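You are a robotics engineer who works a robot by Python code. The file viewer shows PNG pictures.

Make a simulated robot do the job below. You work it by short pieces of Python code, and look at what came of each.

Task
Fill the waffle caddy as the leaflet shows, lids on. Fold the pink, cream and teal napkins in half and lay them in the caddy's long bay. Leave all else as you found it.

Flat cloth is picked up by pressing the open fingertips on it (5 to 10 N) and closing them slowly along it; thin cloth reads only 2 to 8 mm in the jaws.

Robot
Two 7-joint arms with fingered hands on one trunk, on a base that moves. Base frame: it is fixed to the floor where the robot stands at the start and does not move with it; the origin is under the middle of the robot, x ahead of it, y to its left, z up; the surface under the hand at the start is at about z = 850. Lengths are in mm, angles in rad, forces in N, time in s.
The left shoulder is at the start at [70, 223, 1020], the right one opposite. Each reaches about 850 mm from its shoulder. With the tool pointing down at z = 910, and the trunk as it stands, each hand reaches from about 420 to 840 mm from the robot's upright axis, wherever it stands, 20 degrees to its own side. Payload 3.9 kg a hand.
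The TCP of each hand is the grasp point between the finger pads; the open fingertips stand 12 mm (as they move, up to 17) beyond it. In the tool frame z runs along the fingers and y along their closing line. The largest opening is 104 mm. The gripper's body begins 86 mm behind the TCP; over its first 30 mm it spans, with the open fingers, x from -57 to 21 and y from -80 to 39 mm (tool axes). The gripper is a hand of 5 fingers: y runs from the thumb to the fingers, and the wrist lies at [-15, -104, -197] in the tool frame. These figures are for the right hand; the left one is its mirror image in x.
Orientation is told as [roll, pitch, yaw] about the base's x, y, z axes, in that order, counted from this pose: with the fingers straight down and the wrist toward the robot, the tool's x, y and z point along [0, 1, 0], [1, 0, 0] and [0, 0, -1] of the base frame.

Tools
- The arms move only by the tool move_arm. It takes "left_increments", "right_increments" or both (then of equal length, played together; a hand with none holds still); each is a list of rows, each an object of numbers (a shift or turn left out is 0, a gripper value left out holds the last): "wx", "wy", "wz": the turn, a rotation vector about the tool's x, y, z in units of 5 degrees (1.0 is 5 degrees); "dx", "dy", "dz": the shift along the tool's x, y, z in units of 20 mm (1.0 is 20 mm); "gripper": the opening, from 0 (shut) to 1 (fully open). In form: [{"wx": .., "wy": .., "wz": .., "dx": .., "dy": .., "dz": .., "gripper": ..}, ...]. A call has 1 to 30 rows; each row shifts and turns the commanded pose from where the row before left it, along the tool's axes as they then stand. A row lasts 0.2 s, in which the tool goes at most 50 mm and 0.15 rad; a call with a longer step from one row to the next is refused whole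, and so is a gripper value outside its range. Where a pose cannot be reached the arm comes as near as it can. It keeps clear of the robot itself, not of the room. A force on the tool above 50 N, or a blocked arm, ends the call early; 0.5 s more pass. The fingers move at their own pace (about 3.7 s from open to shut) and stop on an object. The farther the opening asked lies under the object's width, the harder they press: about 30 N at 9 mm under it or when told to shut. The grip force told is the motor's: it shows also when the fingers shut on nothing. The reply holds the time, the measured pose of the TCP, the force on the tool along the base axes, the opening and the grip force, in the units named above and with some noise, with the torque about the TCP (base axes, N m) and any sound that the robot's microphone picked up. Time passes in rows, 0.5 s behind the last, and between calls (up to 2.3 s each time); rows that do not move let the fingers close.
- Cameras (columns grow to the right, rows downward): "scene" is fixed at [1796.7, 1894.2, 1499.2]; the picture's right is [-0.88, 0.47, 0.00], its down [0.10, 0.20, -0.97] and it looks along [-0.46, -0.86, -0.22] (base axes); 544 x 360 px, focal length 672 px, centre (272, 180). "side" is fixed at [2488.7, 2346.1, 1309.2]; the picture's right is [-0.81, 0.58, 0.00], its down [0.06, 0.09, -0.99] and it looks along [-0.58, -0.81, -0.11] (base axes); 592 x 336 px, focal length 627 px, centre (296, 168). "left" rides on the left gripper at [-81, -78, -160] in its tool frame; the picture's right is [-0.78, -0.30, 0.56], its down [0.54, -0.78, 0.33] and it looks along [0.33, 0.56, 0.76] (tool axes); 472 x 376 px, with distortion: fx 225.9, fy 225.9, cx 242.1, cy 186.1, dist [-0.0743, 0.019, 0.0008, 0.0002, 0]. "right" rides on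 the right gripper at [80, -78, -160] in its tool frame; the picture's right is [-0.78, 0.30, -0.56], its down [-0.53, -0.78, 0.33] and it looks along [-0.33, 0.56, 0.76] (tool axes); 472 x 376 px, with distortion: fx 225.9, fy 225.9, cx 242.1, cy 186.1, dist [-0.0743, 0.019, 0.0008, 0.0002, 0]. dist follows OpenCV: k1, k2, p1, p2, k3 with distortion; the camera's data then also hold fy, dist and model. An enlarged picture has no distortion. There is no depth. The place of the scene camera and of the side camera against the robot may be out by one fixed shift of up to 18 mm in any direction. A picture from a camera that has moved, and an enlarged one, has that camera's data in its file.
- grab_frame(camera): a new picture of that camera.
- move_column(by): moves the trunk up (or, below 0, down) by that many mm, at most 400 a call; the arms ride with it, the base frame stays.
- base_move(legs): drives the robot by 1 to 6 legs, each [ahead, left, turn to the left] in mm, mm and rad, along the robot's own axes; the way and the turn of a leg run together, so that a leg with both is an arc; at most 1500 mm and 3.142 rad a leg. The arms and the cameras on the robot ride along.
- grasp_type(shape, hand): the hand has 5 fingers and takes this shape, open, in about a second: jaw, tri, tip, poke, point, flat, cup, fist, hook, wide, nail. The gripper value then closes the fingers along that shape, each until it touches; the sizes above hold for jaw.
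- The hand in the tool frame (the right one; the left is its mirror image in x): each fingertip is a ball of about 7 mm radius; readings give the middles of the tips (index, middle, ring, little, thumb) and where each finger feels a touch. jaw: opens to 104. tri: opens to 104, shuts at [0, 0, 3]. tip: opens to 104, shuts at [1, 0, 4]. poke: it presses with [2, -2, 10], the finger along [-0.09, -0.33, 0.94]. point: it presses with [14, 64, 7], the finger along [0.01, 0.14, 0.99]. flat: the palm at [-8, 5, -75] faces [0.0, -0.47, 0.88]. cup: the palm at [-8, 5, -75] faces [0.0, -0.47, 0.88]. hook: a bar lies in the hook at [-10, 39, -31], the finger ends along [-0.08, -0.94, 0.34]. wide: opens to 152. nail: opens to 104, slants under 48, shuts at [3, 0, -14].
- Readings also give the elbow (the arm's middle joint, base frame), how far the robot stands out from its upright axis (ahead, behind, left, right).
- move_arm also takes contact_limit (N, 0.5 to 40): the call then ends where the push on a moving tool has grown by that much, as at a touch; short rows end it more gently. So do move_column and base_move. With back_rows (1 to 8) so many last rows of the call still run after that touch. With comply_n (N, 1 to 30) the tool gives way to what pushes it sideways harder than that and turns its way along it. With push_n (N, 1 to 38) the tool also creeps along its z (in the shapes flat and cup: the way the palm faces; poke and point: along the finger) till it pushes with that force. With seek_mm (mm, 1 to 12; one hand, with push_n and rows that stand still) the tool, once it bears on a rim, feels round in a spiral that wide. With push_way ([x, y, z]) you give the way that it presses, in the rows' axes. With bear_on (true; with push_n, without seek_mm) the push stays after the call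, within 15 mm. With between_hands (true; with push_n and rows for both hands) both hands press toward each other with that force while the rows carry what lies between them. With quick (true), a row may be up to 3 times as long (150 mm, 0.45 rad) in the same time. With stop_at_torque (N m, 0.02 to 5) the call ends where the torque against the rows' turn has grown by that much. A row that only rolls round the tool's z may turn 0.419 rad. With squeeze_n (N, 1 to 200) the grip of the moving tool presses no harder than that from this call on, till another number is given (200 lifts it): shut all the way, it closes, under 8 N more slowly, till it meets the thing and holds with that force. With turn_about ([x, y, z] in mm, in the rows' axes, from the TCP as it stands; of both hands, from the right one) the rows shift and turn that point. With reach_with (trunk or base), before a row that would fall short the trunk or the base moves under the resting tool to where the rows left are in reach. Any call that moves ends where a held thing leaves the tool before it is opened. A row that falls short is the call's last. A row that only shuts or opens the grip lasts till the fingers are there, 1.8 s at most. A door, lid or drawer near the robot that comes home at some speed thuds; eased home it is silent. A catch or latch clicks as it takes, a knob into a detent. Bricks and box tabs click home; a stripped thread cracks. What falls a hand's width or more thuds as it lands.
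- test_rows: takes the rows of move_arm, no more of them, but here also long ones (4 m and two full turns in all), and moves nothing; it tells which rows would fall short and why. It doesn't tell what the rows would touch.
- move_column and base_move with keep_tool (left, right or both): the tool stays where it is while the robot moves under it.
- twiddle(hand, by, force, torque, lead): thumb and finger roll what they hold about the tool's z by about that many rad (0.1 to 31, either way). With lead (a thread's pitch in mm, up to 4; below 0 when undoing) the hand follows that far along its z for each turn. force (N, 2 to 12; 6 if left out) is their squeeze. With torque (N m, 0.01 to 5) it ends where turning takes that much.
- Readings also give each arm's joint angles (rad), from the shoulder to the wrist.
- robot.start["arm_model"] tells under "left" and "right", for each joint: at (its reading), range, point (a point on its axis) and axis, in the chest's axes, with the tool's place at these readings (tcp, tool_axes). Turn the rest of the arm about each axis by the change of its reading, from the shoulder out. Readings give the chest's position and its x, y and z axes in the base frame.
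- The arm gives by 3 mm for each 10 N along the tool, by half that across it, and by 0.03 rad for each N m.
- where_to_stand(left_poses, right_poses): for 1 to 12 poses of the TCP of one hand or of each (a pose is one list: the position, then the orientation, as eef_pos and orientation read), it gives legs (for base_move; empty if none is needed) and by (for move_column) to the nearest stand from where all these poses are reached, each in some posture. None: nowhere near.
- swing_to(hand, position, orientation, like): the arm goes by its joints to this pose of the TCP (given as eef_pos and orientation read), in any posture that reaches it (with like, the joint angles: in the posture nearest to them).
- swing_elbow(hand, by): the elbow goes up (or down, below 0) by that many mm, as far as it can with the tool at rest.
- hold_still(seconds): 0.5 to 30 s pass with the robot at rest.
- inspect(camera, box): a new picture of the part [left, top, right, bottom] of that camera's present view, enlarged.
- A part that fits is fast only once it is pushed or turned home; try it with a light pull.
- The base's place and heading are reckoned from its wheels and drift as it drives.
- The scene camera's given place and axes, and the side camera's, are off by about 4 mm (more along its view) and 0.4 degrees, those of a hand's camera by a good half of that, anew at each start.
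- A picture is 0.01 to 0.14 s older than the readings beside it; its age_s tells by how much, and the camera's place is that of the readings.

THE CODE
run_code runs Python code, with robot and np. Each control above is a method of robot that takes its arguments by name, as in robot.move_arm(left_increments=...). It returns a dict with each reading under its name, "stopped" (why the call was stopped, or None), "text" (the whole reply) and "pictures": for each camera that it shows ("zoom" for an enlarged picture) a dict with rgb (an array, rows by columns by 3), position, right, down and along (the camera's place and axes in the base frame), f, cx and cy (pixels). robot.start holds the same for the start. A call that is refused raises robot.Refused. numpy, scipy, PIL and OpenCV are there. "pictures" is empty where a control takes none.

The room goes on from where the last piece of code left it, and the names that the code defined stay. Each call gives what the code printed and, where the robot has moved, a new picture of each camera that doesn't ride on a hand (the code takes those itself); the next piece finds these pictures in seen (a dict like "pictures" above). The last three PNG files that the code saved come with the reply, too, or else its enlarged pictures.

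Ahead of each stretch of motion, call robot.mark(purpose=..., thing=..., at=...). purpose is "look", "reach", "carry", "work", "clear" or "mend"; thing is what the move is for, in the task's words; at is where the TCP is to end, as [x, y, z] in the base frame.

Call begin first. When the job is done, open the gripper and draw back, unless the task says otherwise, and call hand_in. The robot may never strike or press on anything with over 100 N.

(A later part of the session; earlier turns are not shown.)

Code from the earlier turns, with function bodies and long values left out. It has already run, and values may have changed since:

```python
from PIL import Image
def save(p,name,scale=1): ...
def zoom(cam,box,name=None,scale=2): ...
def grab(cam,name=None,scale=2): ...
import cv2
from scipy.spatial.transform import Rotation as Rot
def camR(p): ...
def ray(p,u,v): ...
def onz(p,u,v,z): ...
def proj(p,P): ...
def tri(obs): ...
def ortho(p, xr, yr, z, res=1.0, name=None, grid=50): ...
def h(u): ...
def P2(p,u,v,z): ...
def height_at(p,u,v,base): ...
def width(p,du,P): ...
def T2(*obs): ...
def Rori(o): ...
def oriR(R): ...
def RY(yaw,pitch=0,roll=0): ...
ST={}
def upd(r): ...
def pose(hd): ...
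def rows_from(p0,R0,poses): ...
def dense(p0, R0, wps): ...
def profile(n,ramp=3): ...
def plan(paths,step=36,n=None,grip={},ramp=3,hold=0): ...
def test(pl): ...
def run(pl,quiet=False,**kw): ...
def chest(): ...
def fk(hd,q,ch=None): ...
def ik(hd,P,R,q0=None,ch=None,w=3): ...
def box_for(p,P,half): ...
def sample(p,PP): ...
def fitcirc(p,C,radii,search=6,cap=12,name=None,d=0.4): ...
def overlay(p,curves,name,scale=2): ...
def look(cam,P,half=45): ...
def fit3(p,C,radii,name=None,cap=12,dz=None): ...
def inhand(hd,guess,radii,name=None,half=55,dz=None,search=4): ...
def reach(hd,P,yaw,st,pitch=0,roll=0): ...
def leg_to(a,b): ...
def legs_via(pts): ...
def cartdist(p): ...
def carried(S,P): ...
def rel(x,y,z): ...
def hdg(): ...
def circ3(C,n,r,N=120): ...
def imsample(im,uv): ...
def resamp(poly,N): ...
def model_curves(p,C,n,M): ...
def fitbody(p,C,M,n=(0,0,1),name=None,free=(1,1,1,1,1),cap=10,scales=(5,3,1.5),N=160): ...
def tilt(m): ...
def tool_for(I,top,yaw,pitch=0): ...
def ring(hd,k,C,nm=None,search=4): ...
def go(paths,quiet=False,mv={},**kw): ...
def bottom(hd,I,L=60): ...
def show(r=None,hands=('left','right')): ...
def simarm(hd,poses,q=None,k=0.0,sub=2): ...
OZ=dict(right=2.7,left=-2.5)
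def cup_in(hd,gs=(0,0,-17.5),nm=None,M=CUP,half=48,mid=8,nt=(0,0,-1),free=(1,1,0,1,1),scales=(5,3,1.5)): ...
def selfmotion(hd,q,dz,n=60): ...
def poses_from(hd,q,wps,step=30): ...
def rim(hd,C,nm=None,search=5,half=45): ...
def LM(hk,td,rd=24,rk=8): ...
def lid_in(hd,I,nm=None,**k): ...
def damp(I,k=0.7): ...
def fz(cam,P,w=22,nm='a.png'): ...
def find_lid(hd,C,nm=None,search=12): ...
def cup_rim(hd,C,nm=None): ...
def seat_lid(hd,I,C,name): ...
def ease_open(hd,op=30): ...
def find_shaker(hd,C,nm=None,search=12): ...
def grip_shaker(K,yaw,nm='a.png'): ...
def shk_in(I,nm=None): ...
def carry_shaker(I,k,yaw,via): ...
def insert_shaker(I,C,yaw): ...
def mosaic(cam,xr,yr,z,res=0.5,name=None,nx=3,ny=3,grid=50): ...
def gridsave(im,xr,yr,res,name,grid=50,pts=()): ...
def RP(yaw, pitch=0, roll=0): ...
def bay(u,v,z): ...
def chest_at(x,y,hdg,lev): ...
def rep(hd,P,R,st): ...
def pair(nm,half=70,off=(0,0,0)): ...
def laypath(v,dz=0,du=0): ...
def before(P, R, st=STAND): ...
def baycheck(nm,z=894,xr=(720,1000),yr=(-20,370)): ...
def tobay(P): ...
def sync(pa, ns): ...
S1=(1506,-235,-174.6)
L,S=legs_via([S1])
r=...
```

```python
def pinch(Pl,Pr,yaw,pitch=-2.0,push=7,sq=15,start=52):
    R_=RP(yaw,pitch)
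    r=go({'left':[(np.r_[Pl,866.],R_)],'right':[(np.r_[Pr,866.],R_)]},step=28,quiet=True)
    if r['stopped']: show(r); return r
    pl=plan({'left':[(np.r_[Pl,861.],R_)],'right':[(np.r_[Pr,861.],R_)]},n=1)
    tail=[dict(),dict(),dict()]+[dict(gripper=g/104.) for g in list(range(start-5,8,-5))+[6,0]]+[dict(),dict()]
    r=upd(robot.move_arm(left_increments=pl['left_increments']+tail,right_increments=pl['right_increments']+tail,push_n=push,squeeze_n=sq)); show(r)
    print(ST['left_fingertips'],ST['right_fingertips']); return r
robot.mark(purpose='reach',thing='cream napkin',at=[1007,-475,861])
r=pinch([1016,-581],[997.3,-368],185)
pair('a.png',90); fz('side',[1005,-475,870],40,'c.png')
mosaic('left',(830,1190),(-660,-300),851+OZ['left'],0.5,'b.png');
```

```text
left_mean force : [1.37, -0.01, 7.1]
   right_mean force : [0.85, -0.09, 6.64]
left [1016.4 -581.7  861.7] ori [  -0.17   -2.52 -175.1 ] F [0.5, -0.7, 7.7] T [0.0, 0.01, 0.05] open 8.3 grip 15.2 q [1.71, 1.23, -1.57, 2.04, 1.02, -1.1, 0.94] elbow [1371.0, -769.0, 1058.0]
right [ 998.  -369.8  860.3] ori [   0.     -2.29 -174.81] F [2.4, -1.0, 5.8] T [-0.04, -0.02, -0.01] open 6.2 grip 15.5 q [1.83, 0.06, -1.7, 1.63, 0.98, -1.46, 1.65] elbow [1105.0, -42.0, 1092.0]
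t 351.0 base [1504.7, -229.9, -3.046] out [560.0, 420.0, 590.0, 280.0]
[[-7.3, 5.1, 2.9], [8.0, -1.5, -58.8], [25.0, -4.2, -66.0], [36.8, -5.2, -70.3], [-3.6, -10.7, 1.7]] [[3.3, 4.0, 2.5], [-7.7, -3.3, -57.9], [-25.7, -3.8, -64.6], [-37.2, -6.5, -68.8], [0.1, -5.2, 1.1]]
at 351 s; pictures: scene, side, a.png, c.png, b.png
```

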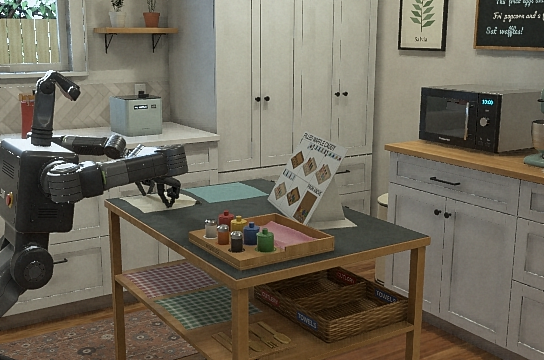

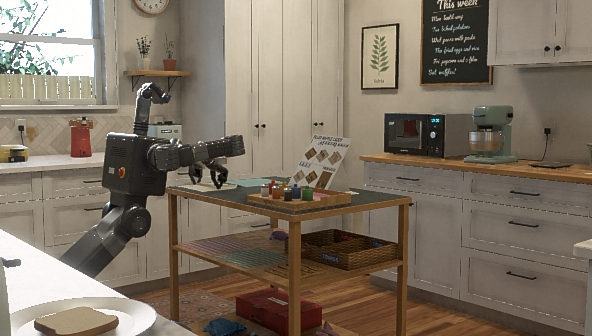

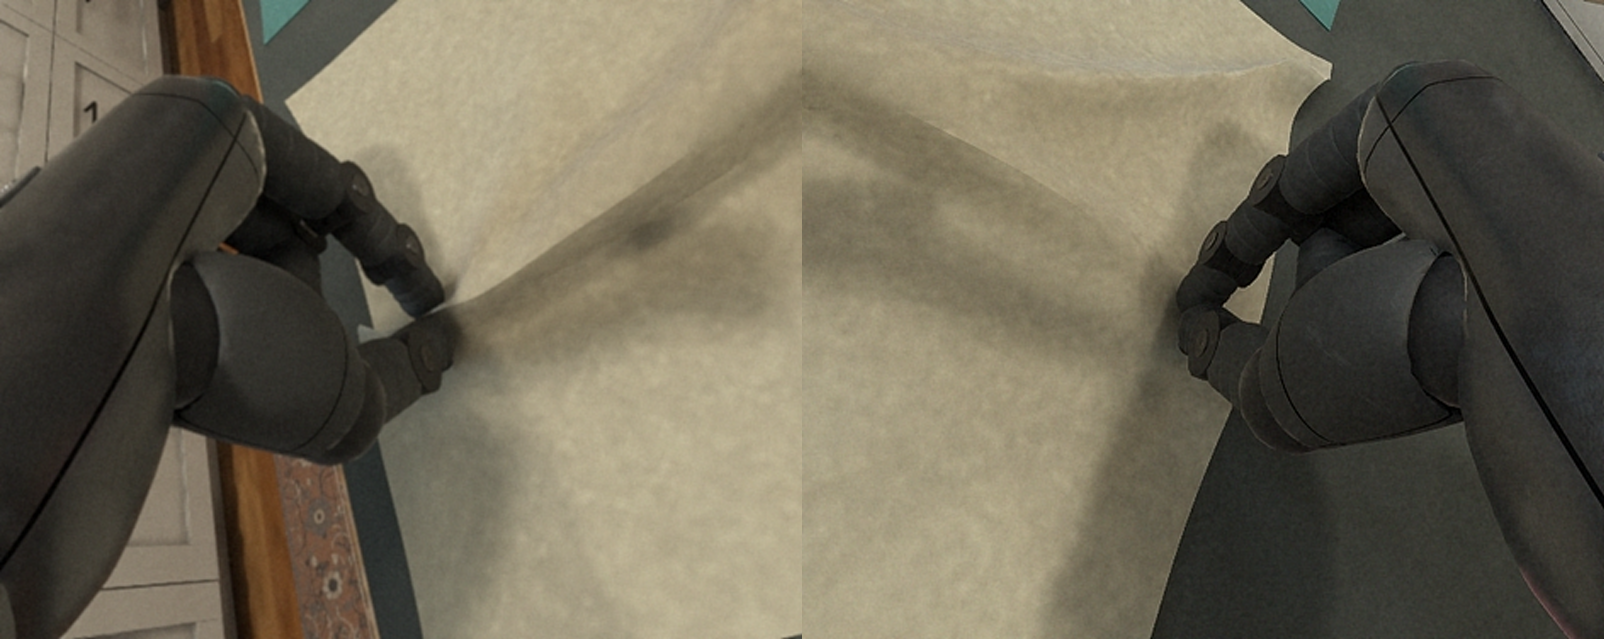

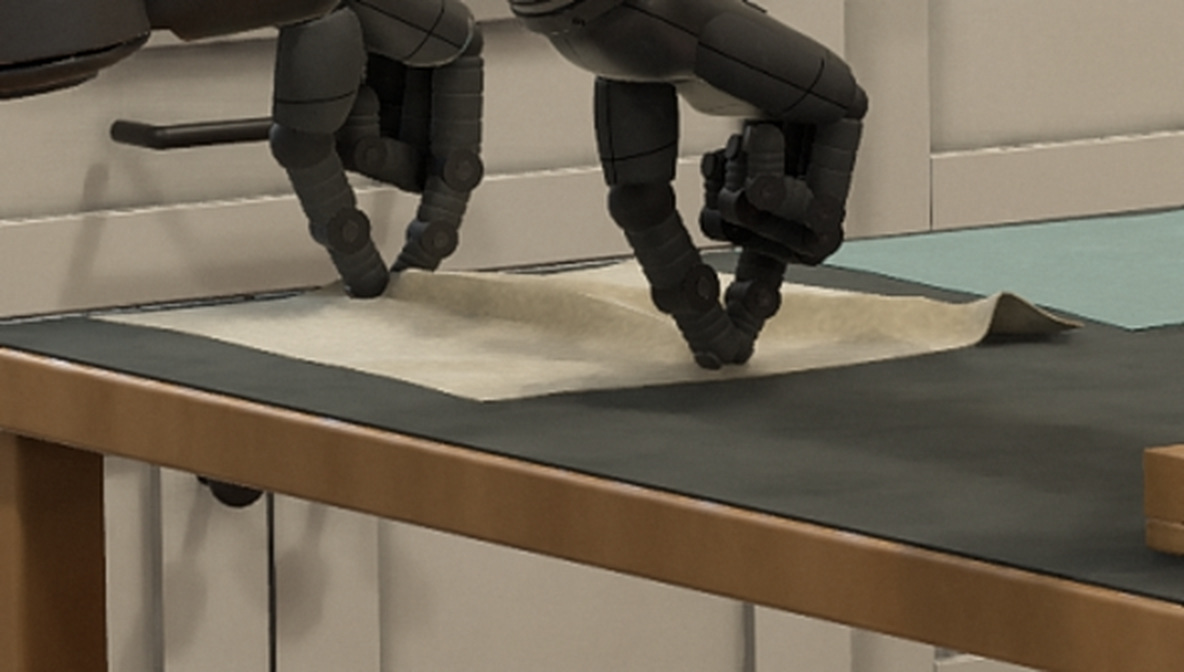

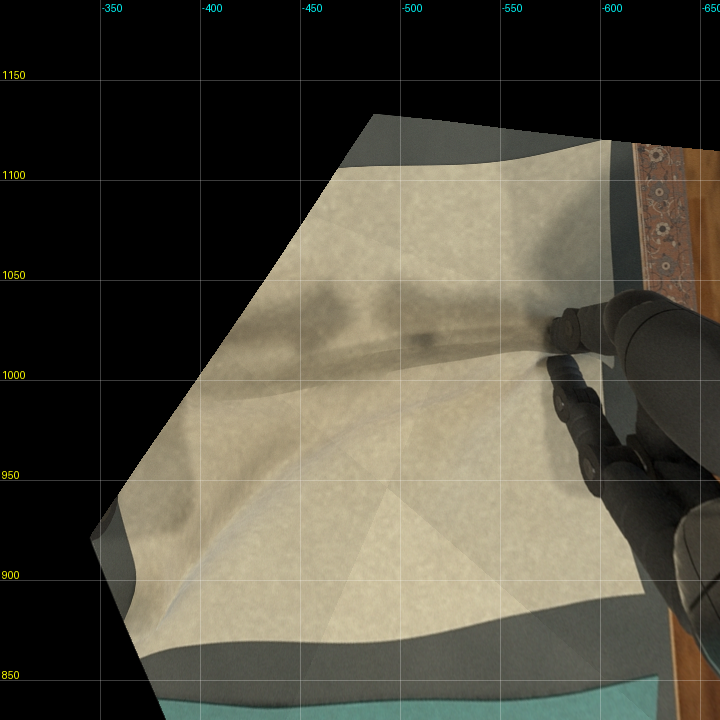

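```python
robot.mark(purpose='mend',thing='cream napkin',at=[1007,-475,861])
rows=[dict(gripper=g/104.) for g in (14,22,30,38,46,54)]+[dict(),dict()]
r=upd(robot.move_arm(left_increments=rows,right_increments=rows,push_n=6)); show(r)
print(ST['left_fingertips'],ST['right_fingertips'])
pair('a.png',110); fz('side',[1005,-475,870],40,'c.png')
def both(nm,xr,yr,z=851,res=0.5):
    a=mosaic('left',xr,yr,z+OZ['left'],res); b=mosaic('right',xr,yr,z+OZ['right'],res)
    W=a.shape[1]; m=np.zeros(a.shape[:2],bool); m[:,W//2:]=True
    ka=a.sum(2)>0; kb=b.sum(2)>0; use=(m&ka)|~kb
    gridsave(np.where(use[...,None],a,b),xr,yr,res,nm,50)
both('b.png',(830,1190),(-660,-290),851,0.4)
```

```text
left_mean force : [-3.58, 0.29, 6.95]
   right_mean force : [-3.61, -0.82, 7.21]
left [1016.2 -580.8  862.9] ori [  -0.11   -2.18 -175.21] F [-2.2, -0.3, 6.5] T [-0.01, -0.28, -0.02] open 58.8 grip 0.1 q [1.72, 1.22, -1.57, 2.03, 1.03, -1.11, 0.93] elbow [1370.0, -769.0, 1059.0]
right [ 998.6 -368.6  862. ] ori [  -0.11   -1.78 -174.81] F [3.5, 0.3, 5.7] T [-0.03, -0.27, 0.0] open 60.3 grip 0.1 q [1.83, 0.07, -1.7, 1.63, 0.99, -1.46, 1.64] elbow [1106.0, -41.0, 1093.0]
t 354.0 base [1504.9, -229.9, -3.046] out [570.0, 420.0, 590.0, 280.0]
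[[-0.1, 34.4, 4.4], [9.2, -5.0, -47.1], [24.7, -7.2, -56.0], [35.6, -7.7, -62.1], [-0.4, -39.7, 1.9]] [[-0.1, 33.8, 4.4], [-7.9, -4.2, -47.1], [-25.0, -7.9, -54.6], [-36.0, -9.0, -61.3], [-1.4, -44.1, 2.3]]
at 354 s; pictures: scene, side, a.png, c.png, b.png
```

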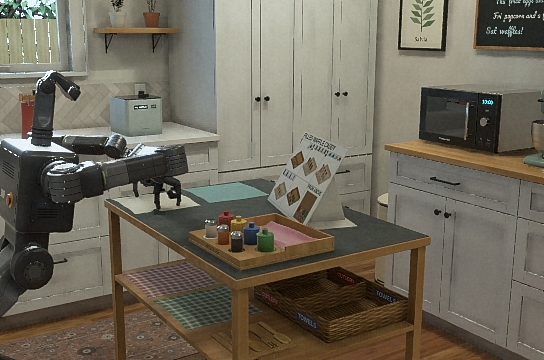

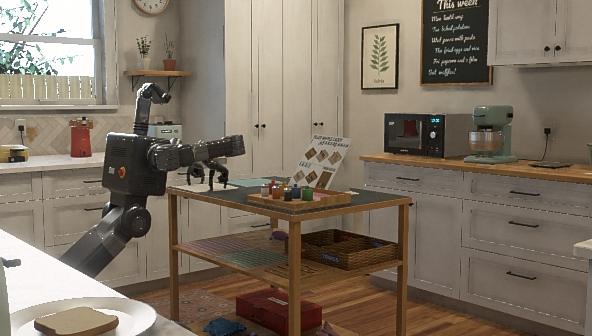

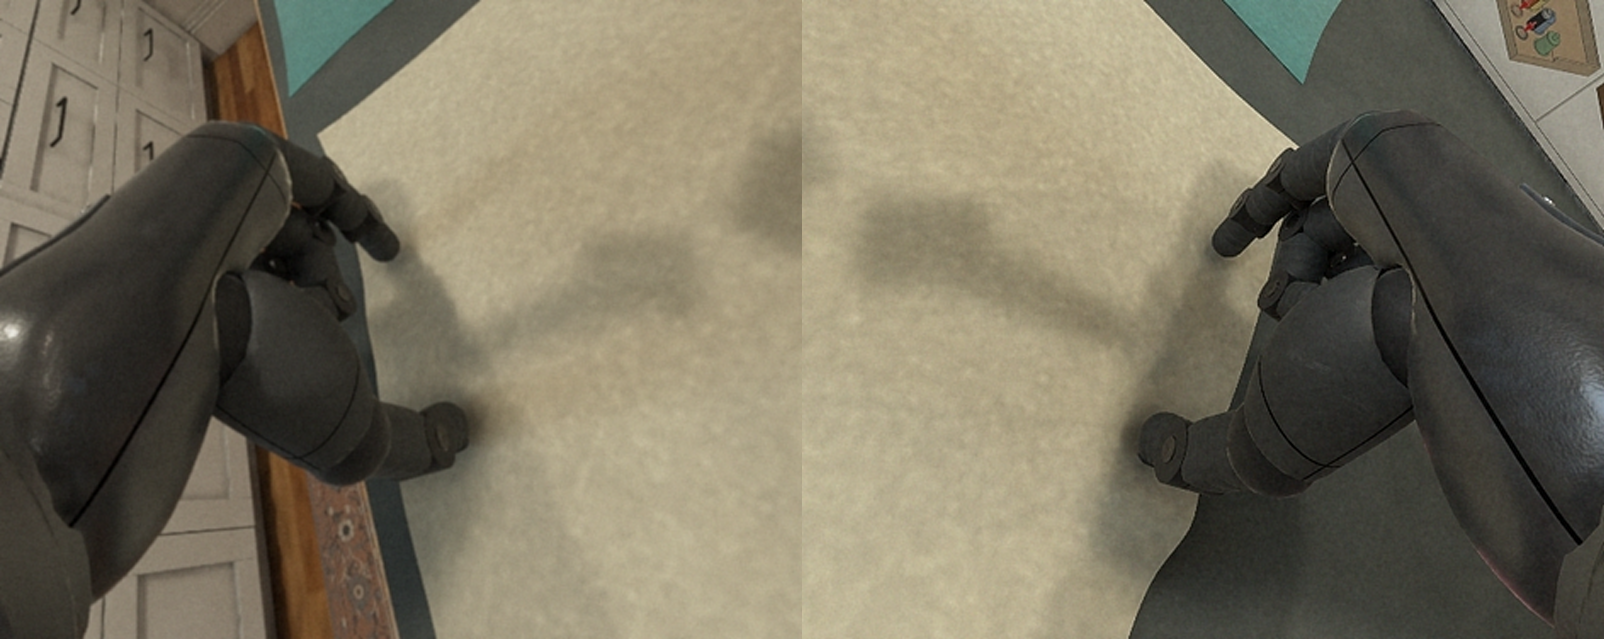

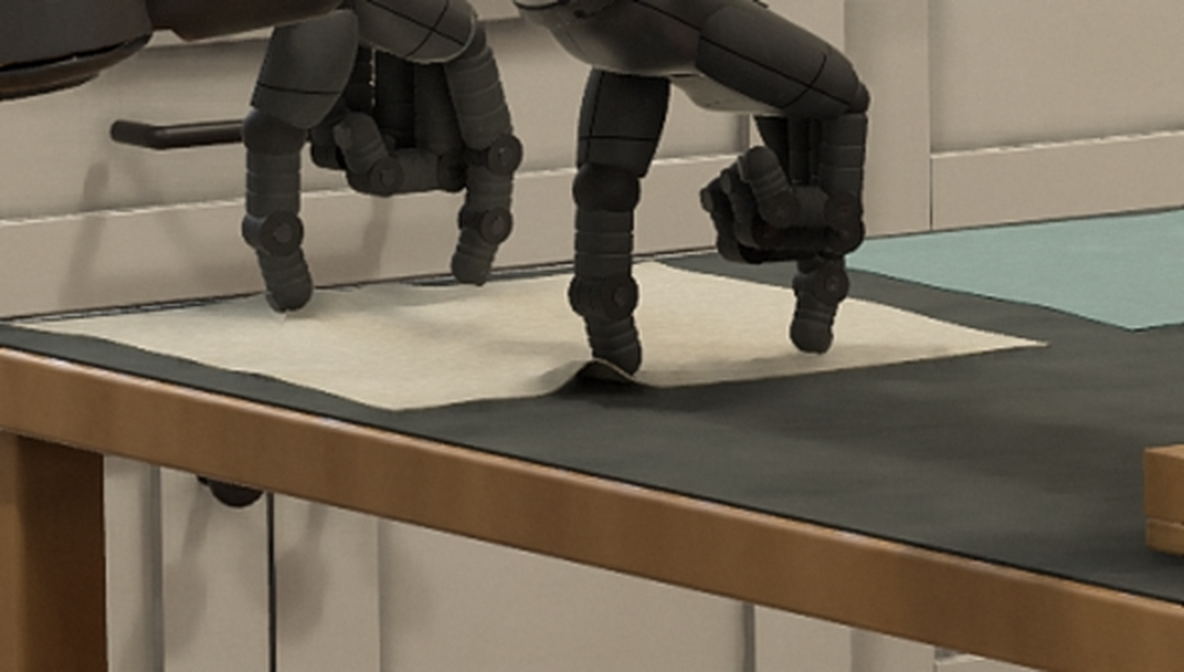

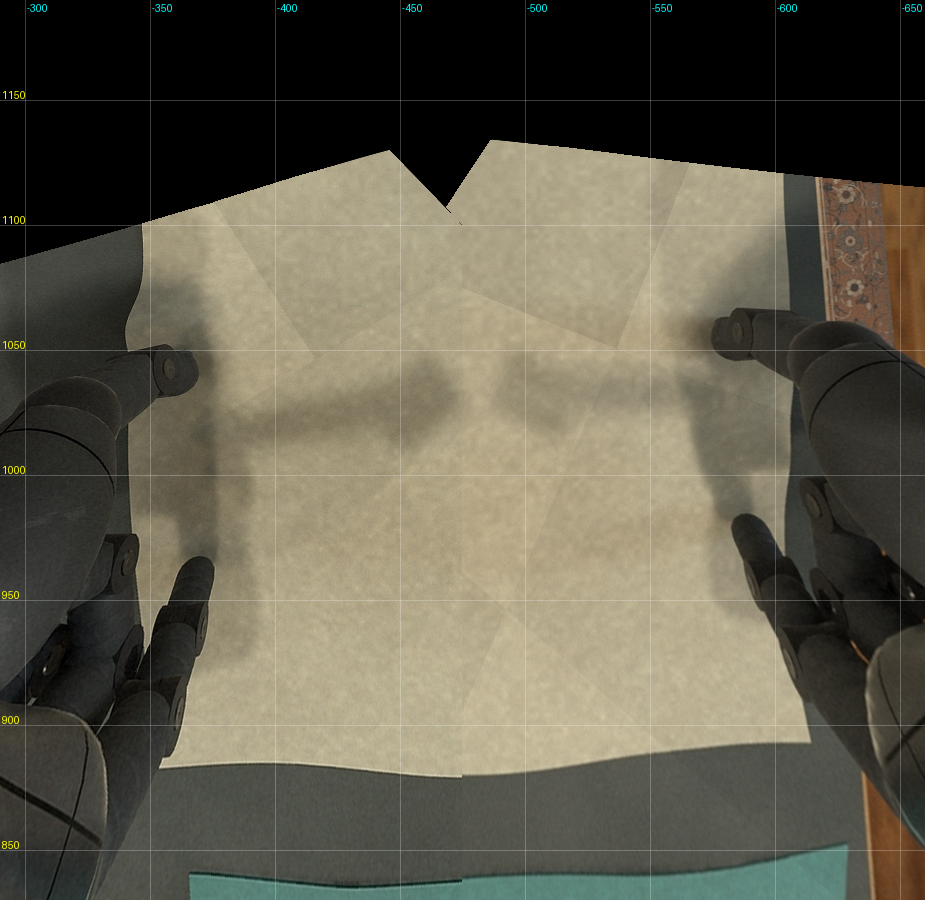

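```python
R_=RP(183.5,0)
PL=np.array([1022.5,-580]);PR=np.array([1013.5,-368])
pa={'left':[(np.r_[1018,-580.5,873.],RP(184,-1),58),(np.r_[PL,873.],R_,58),(np.r_[PL,867.],R_,58)],'right':[(np.r_[1002,-368.5,873.],RP(184,-1),58),(np.r_[PR,873.],R_,58),(np.r_[PR,867.],R_,58)]}
pl=sync(pa,[1,2,1]); r=run(pl)
rows=[dict()]*6
r=upd(robot.move_arm(left_increments=rows,right_increments=rows,push_n=9)); show(r); print(ST['left_fingertips'],ST['right_fingertips'])
pair('a.png',110)
```

```text
left [1022.4 -580.1  863.2] ori [   0.17   -0.23 -176.18] F [-0.1, 0.0, 0.1] T [0.0, -0.02, -0.01] open 59.3 grip 0.1 q [1.72, 1.23, -1.56, 2.04, 1.08, -1.14, 0.89] elbow [1371.0, -769.0, 1060.0]
right [1011.7 -367.3  864. ] ori [  -0.11   -0.29 -176.41] F [0.0, 0.1, -0.2] T [-0.03, 0.01, 0.0] open 57.7 grip 0.1 q [1.84, 0.06, -1.68, 1.66, 1.02, -1.51, 1.67] elbow [1106.0, -43.0, 1093.0]
t 355.5 base [1504.7, -229.9, -3.046] out [570.0, 420.0, 590.0, 280.0]
   left_mean force : [-0.11, -0.05, 7.7]
   right_mean force : [-0.35, -0.02, 7.63]
   right_touch : [[3.2, 39.6, 12.1], None, None, None, None]
left [1022.2 -580.   861.7] ori [   0.17   -0.29 -176.18] F [0.7, 0.0, 7.8] T [-0.02, -0.15, -0.04] open 58.0 grip 0.0 q [1.72, 1.22, -1.56, 2.03, 1.07, -1.13, 0.89] elbow [1370.0, -769.0, 1059.0]
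right [1011.6 -367.9  861.5] ori [   0.11   -0.11 -176.41] F [-0.3, 0.2, 8.6] T [-0.01, -0.16, 0.02] open 57.5 grip 0.0 q [1.83, 0.06, -1.68, 1.65, 1.01, -1.5, 1.67] elbow [1105.0, -43.0, 1090.0]
t 357.1 base [1504.7, -229.9, -3.046] out [570.0, 420.0, 590.0, 280.0]
[[-0.4, 35.9, 4.2], [9.2, -5.0, -47.1], [24.7, -7.2, -56.0], [35.6, -7.7, -62.1], [0.0, -37.6, 2.9]] [[-0.2, 36.3, 3.8], [-7.9, -4.2, -47.1], [-25.0, -7.9, -54.6], [-36.0, -9.0, -61.3], [0.4, -36.7, 3.2]]
at 357 s; pictures: scene, side, a.png
```

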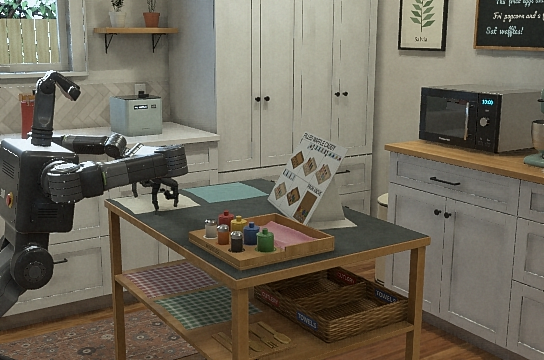

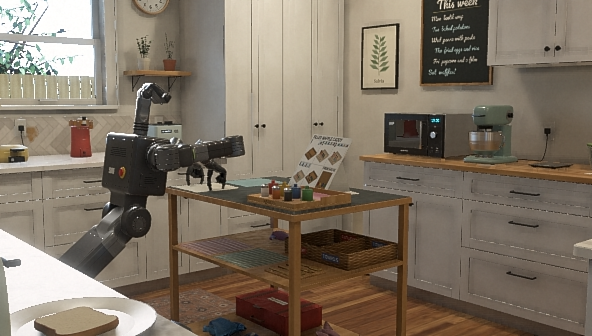

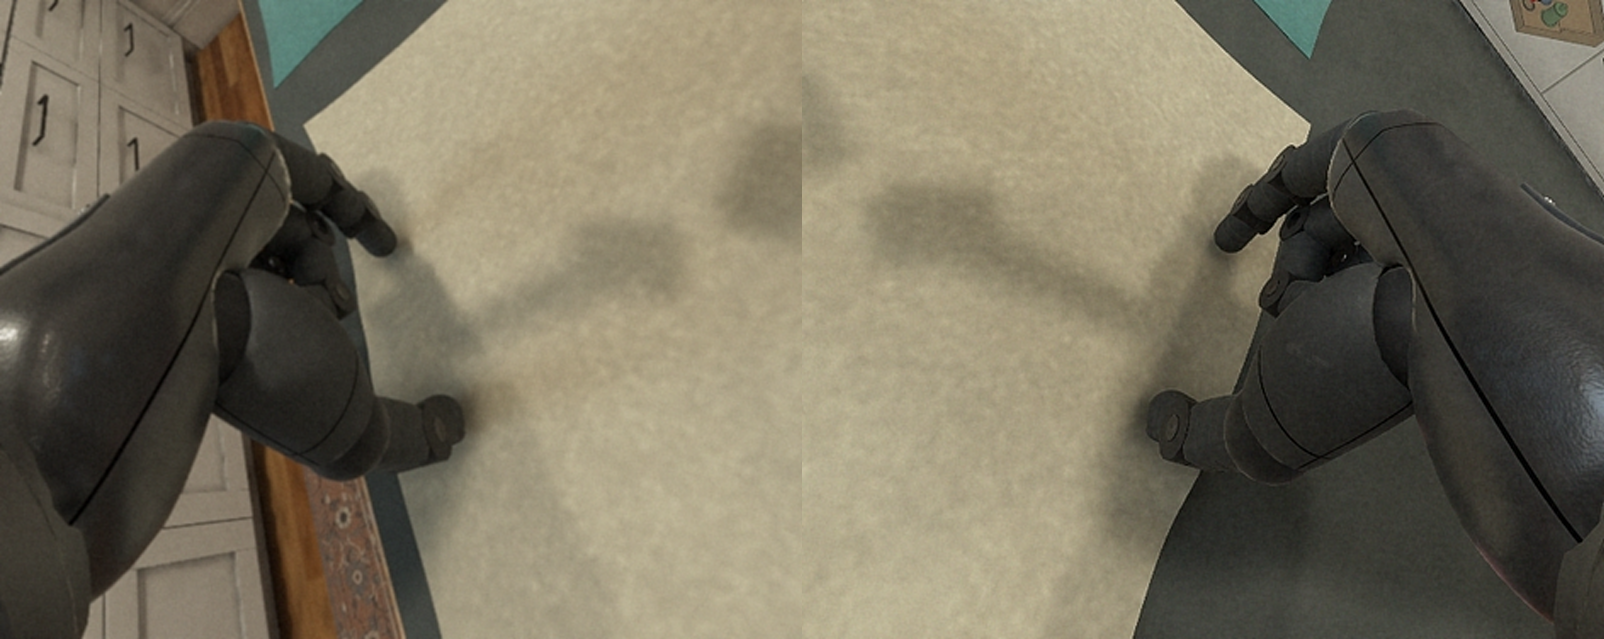

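```python
w=Rot.from_matrix(RP(183.5,0).T@RP(183.5,0.9)).as_rotvec()/np.radians(5); print(w)
rows=[dict(wx=float(w[0])),dict(),dict()]+[dict(gripper=g/104.) for g in (54,50,46,42,37,32,27,22,17,12,6,0)]+[dict(),dict()]
r=upd(robot.move_arm(left_increments=rows,right_increments=rows,push_n=9,squeeze_n=15)); show(r)
print(ST['left_fingertips'],ST['right_fingertips'])
pair('a.png',90); fz('side',[1005,-475,870],40,'c.png'); both('b.png',(830,1190),(-660,-290),851,0.4)
```

```text
[0.18 0.   0.  ]
   left_mean force : [-0.97, 0.29, 8.85]
   left_touch : [[-3.9, 8.5, 12.0], None, None, None, None]
   right_mean force : [2.2, -0.15, 8.92]
left [1020.7 -579.5  861.5] ori [   0.11    0.11 -176.3 ] F [-2.0, 1.0, 10.0] T [0.01, 0.04, 0.0] open 6.5 grip 15.1 q [1.71, 1.22, -1.55, 2.02, 1.08, -1.13, 0.88] elbow [1368.0, -768.0, 1058.0]
right [1013.5 -369.7  860.6] ori [   0.17    0.63 -176.18] F [3.0, -2.8, 8.2] T [-0.05, -0.05, -0.05] open 9.9 grip 14.9 q [1.82, 0.06, -1.67, 1.64, 1.02, -1.5, 1.66] elbow [1105.0, -44.0, 1088.0]
t 366.3 base [1504.7, -230.0, -3.046] out [560.0, 420.0, 590.0, 280.0]
[[-0.5, 7.1, 3.4], [7.8, -3.0, -58.1], [25.2, -6.0, -64.9], [37.0, -6.0, -69.8], [-1.3, -9.4, 2.3]] [[2.1, 5.0, 2.2], [-7.8, -2.2, -57.6], [-25.3, -5.0, -66.0], [-37.0, -6.0, -69.7], [-1.0, -9.2, 1.5]]
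at 366 s; pictures: scene, side, a.png, c.png, b.png
```

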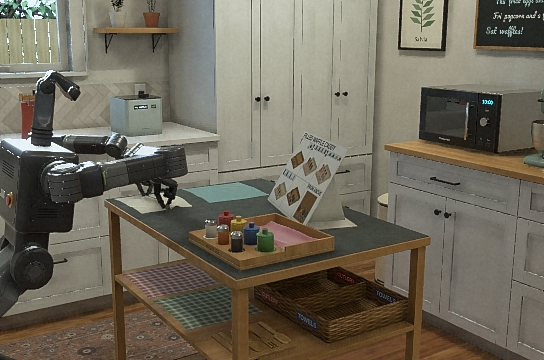

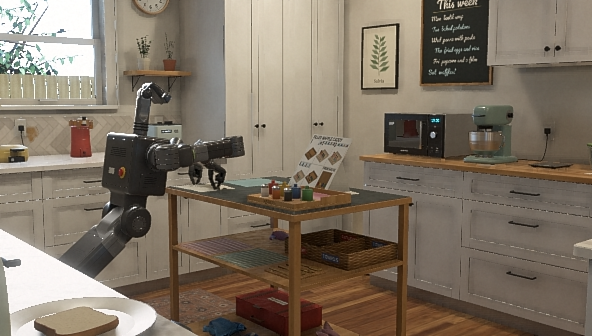

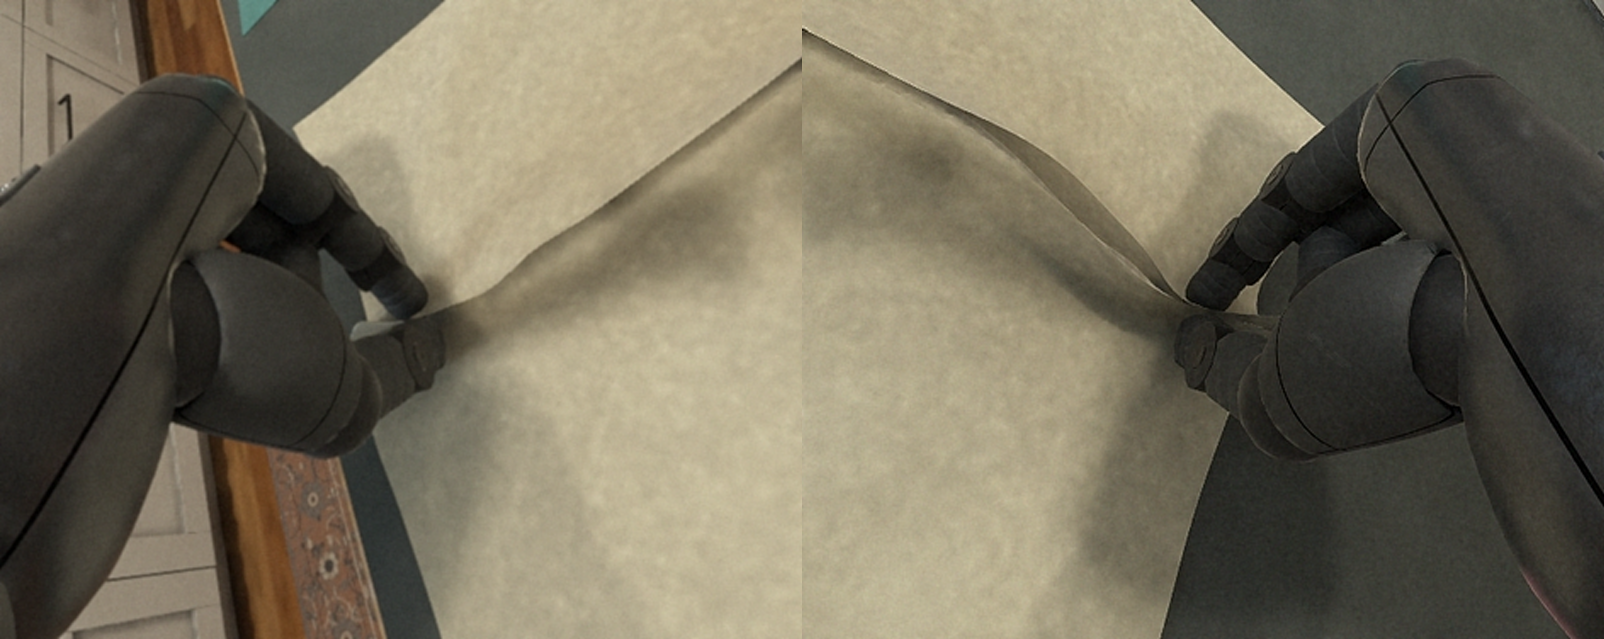

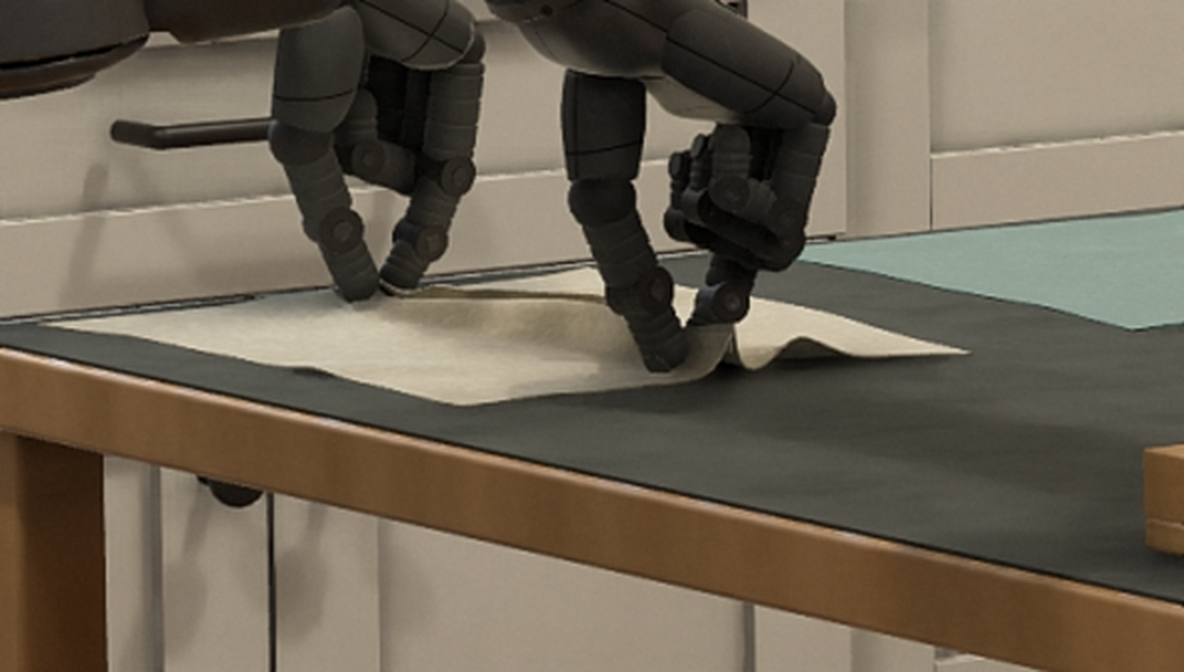

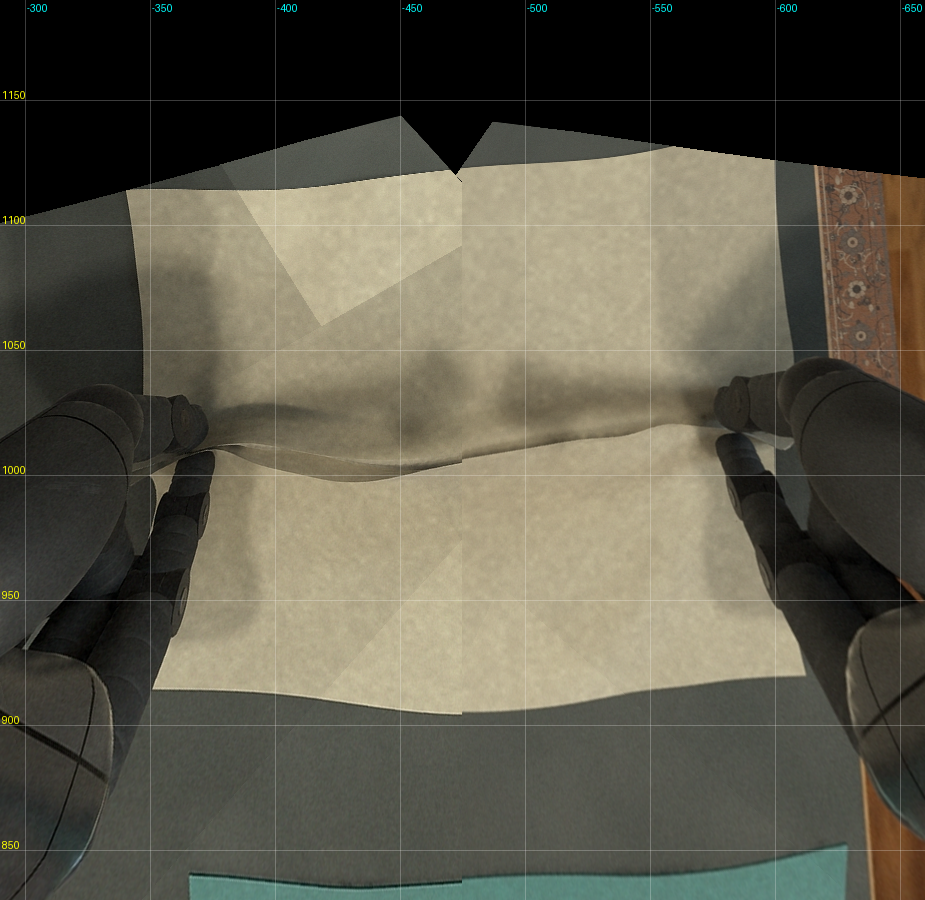

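```python
pair('a.png',32)
Pl,_=pose('left'); Pr,_=pose('right')
a=fz('side',Pl+[5,5,10],12,None); b=fz('scene',Pl+[5,5,10],16,None); c=fz('side',Pr+[5,5,10],12,None); d=fz('scene',Pr+[5,5,10],16,None)
def sbs(ims,nm,H=480): Image.fromarray(np.hstack([cv2.resize(np.asarray(i['rgb']).astype(np.uint8),(int(i['rgb'].shape[1]*H/i['rgb'].shape[0]),H),interpolation=cv2.INTER_CUBIC) for i in ims])).save(nm)
sbs([a,b],'b.png'); sbs([c,d],'c.png')
```

```text
at 366 s; pictures: a.png, b.png, c.png
```

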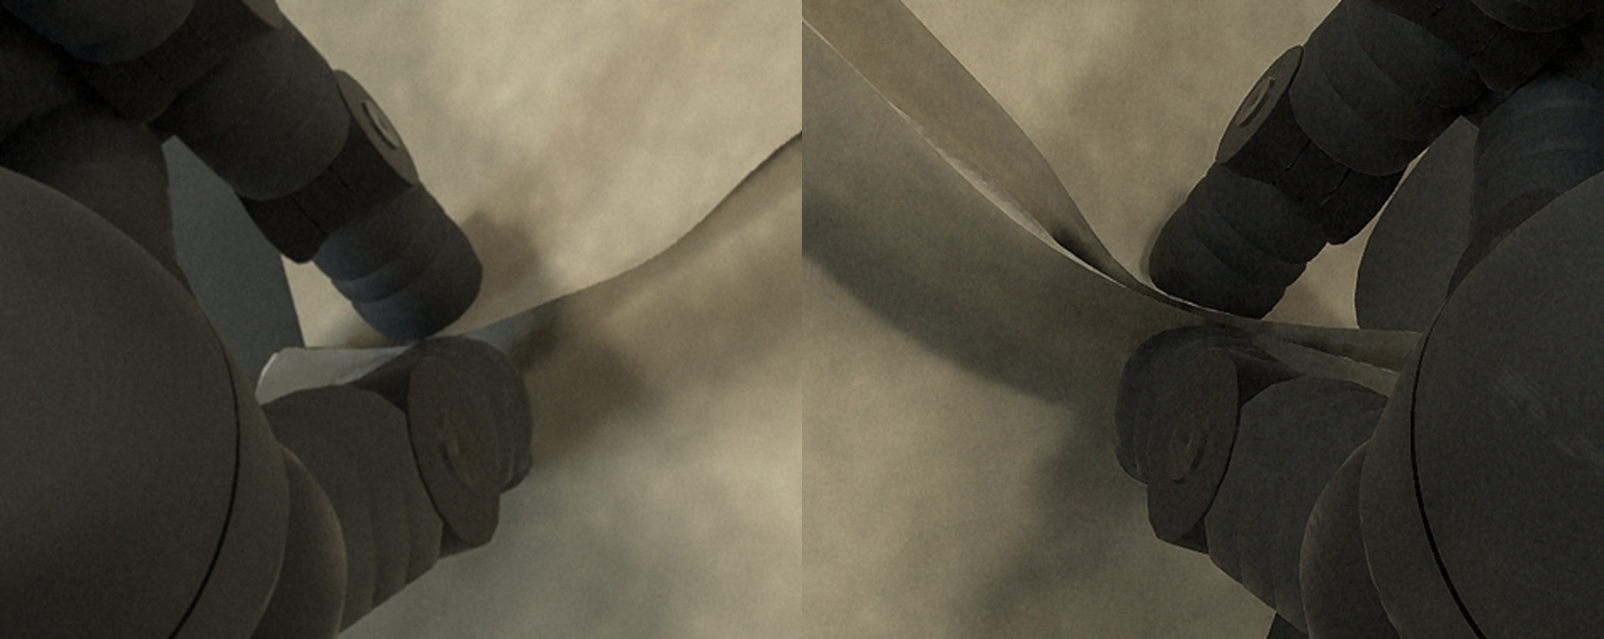

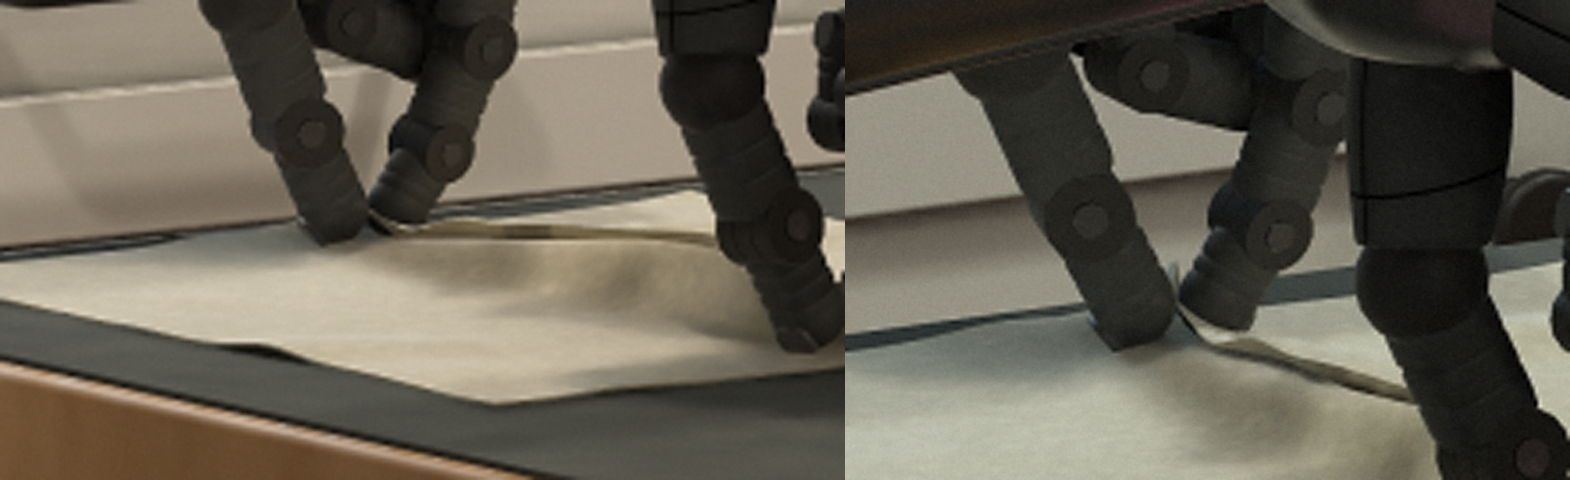

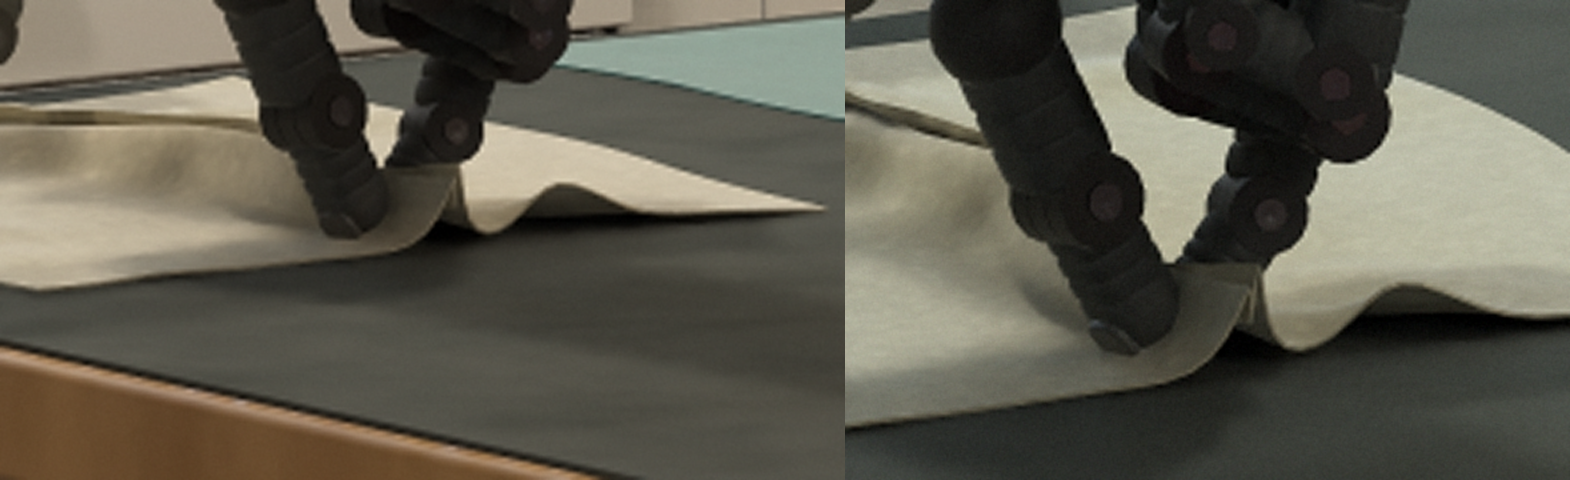

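```python
Pl,Rl=pose('left'); Pr,Rr=pose('right'); D=np.linalg.norm(Pl-Pr); print(D)
robot.mark(purpose='work',thing='cream napkin',at=[1017,-475,1010])
r=go({'left':[(np.r_[Pl[:2],1015.],RY(183.5))],'right':[(np.r_[Pr[:2],1014.],RY(183.5))]},step=18)
pair('a.png',110); fz('scene',[1017,-475,960],50,'b.png'); fz('side',[1017,-475,960],42,'c.png')
```

```text
209.9254391444734
left [1020.4 -580.6 1008.3] ori [   0.23    0.8  -176.18] F [-0.4, 0.1, -0.1] T [-0.01, -0.05, -0.01] open 6.2 grip 15.3 q [1.97, 1.14, -1.39, 1.9, 1.37, -1.46, 0.74] elbow [1350.0, -758.0, 1102.0]
right [1012.  -368.1 1009.6] ori [   0.      0.   -176.87] F [0.4, 0.2, -0.8] T [-0.04, 0.09, 0.0] open 9.6 grip 14.6 q [2.04, 0.05, -1.46, 1.54, 1.23, -1.67, 1.49] elbow [1121.0, -45.0, 1163.0]
t 369.1 base [1504.7, -229.9, -3.046] out [560.0, 420.0, 580.0, 280.0]
at 371 s; pictures: scene, side, a.png, b.png, c.png
```

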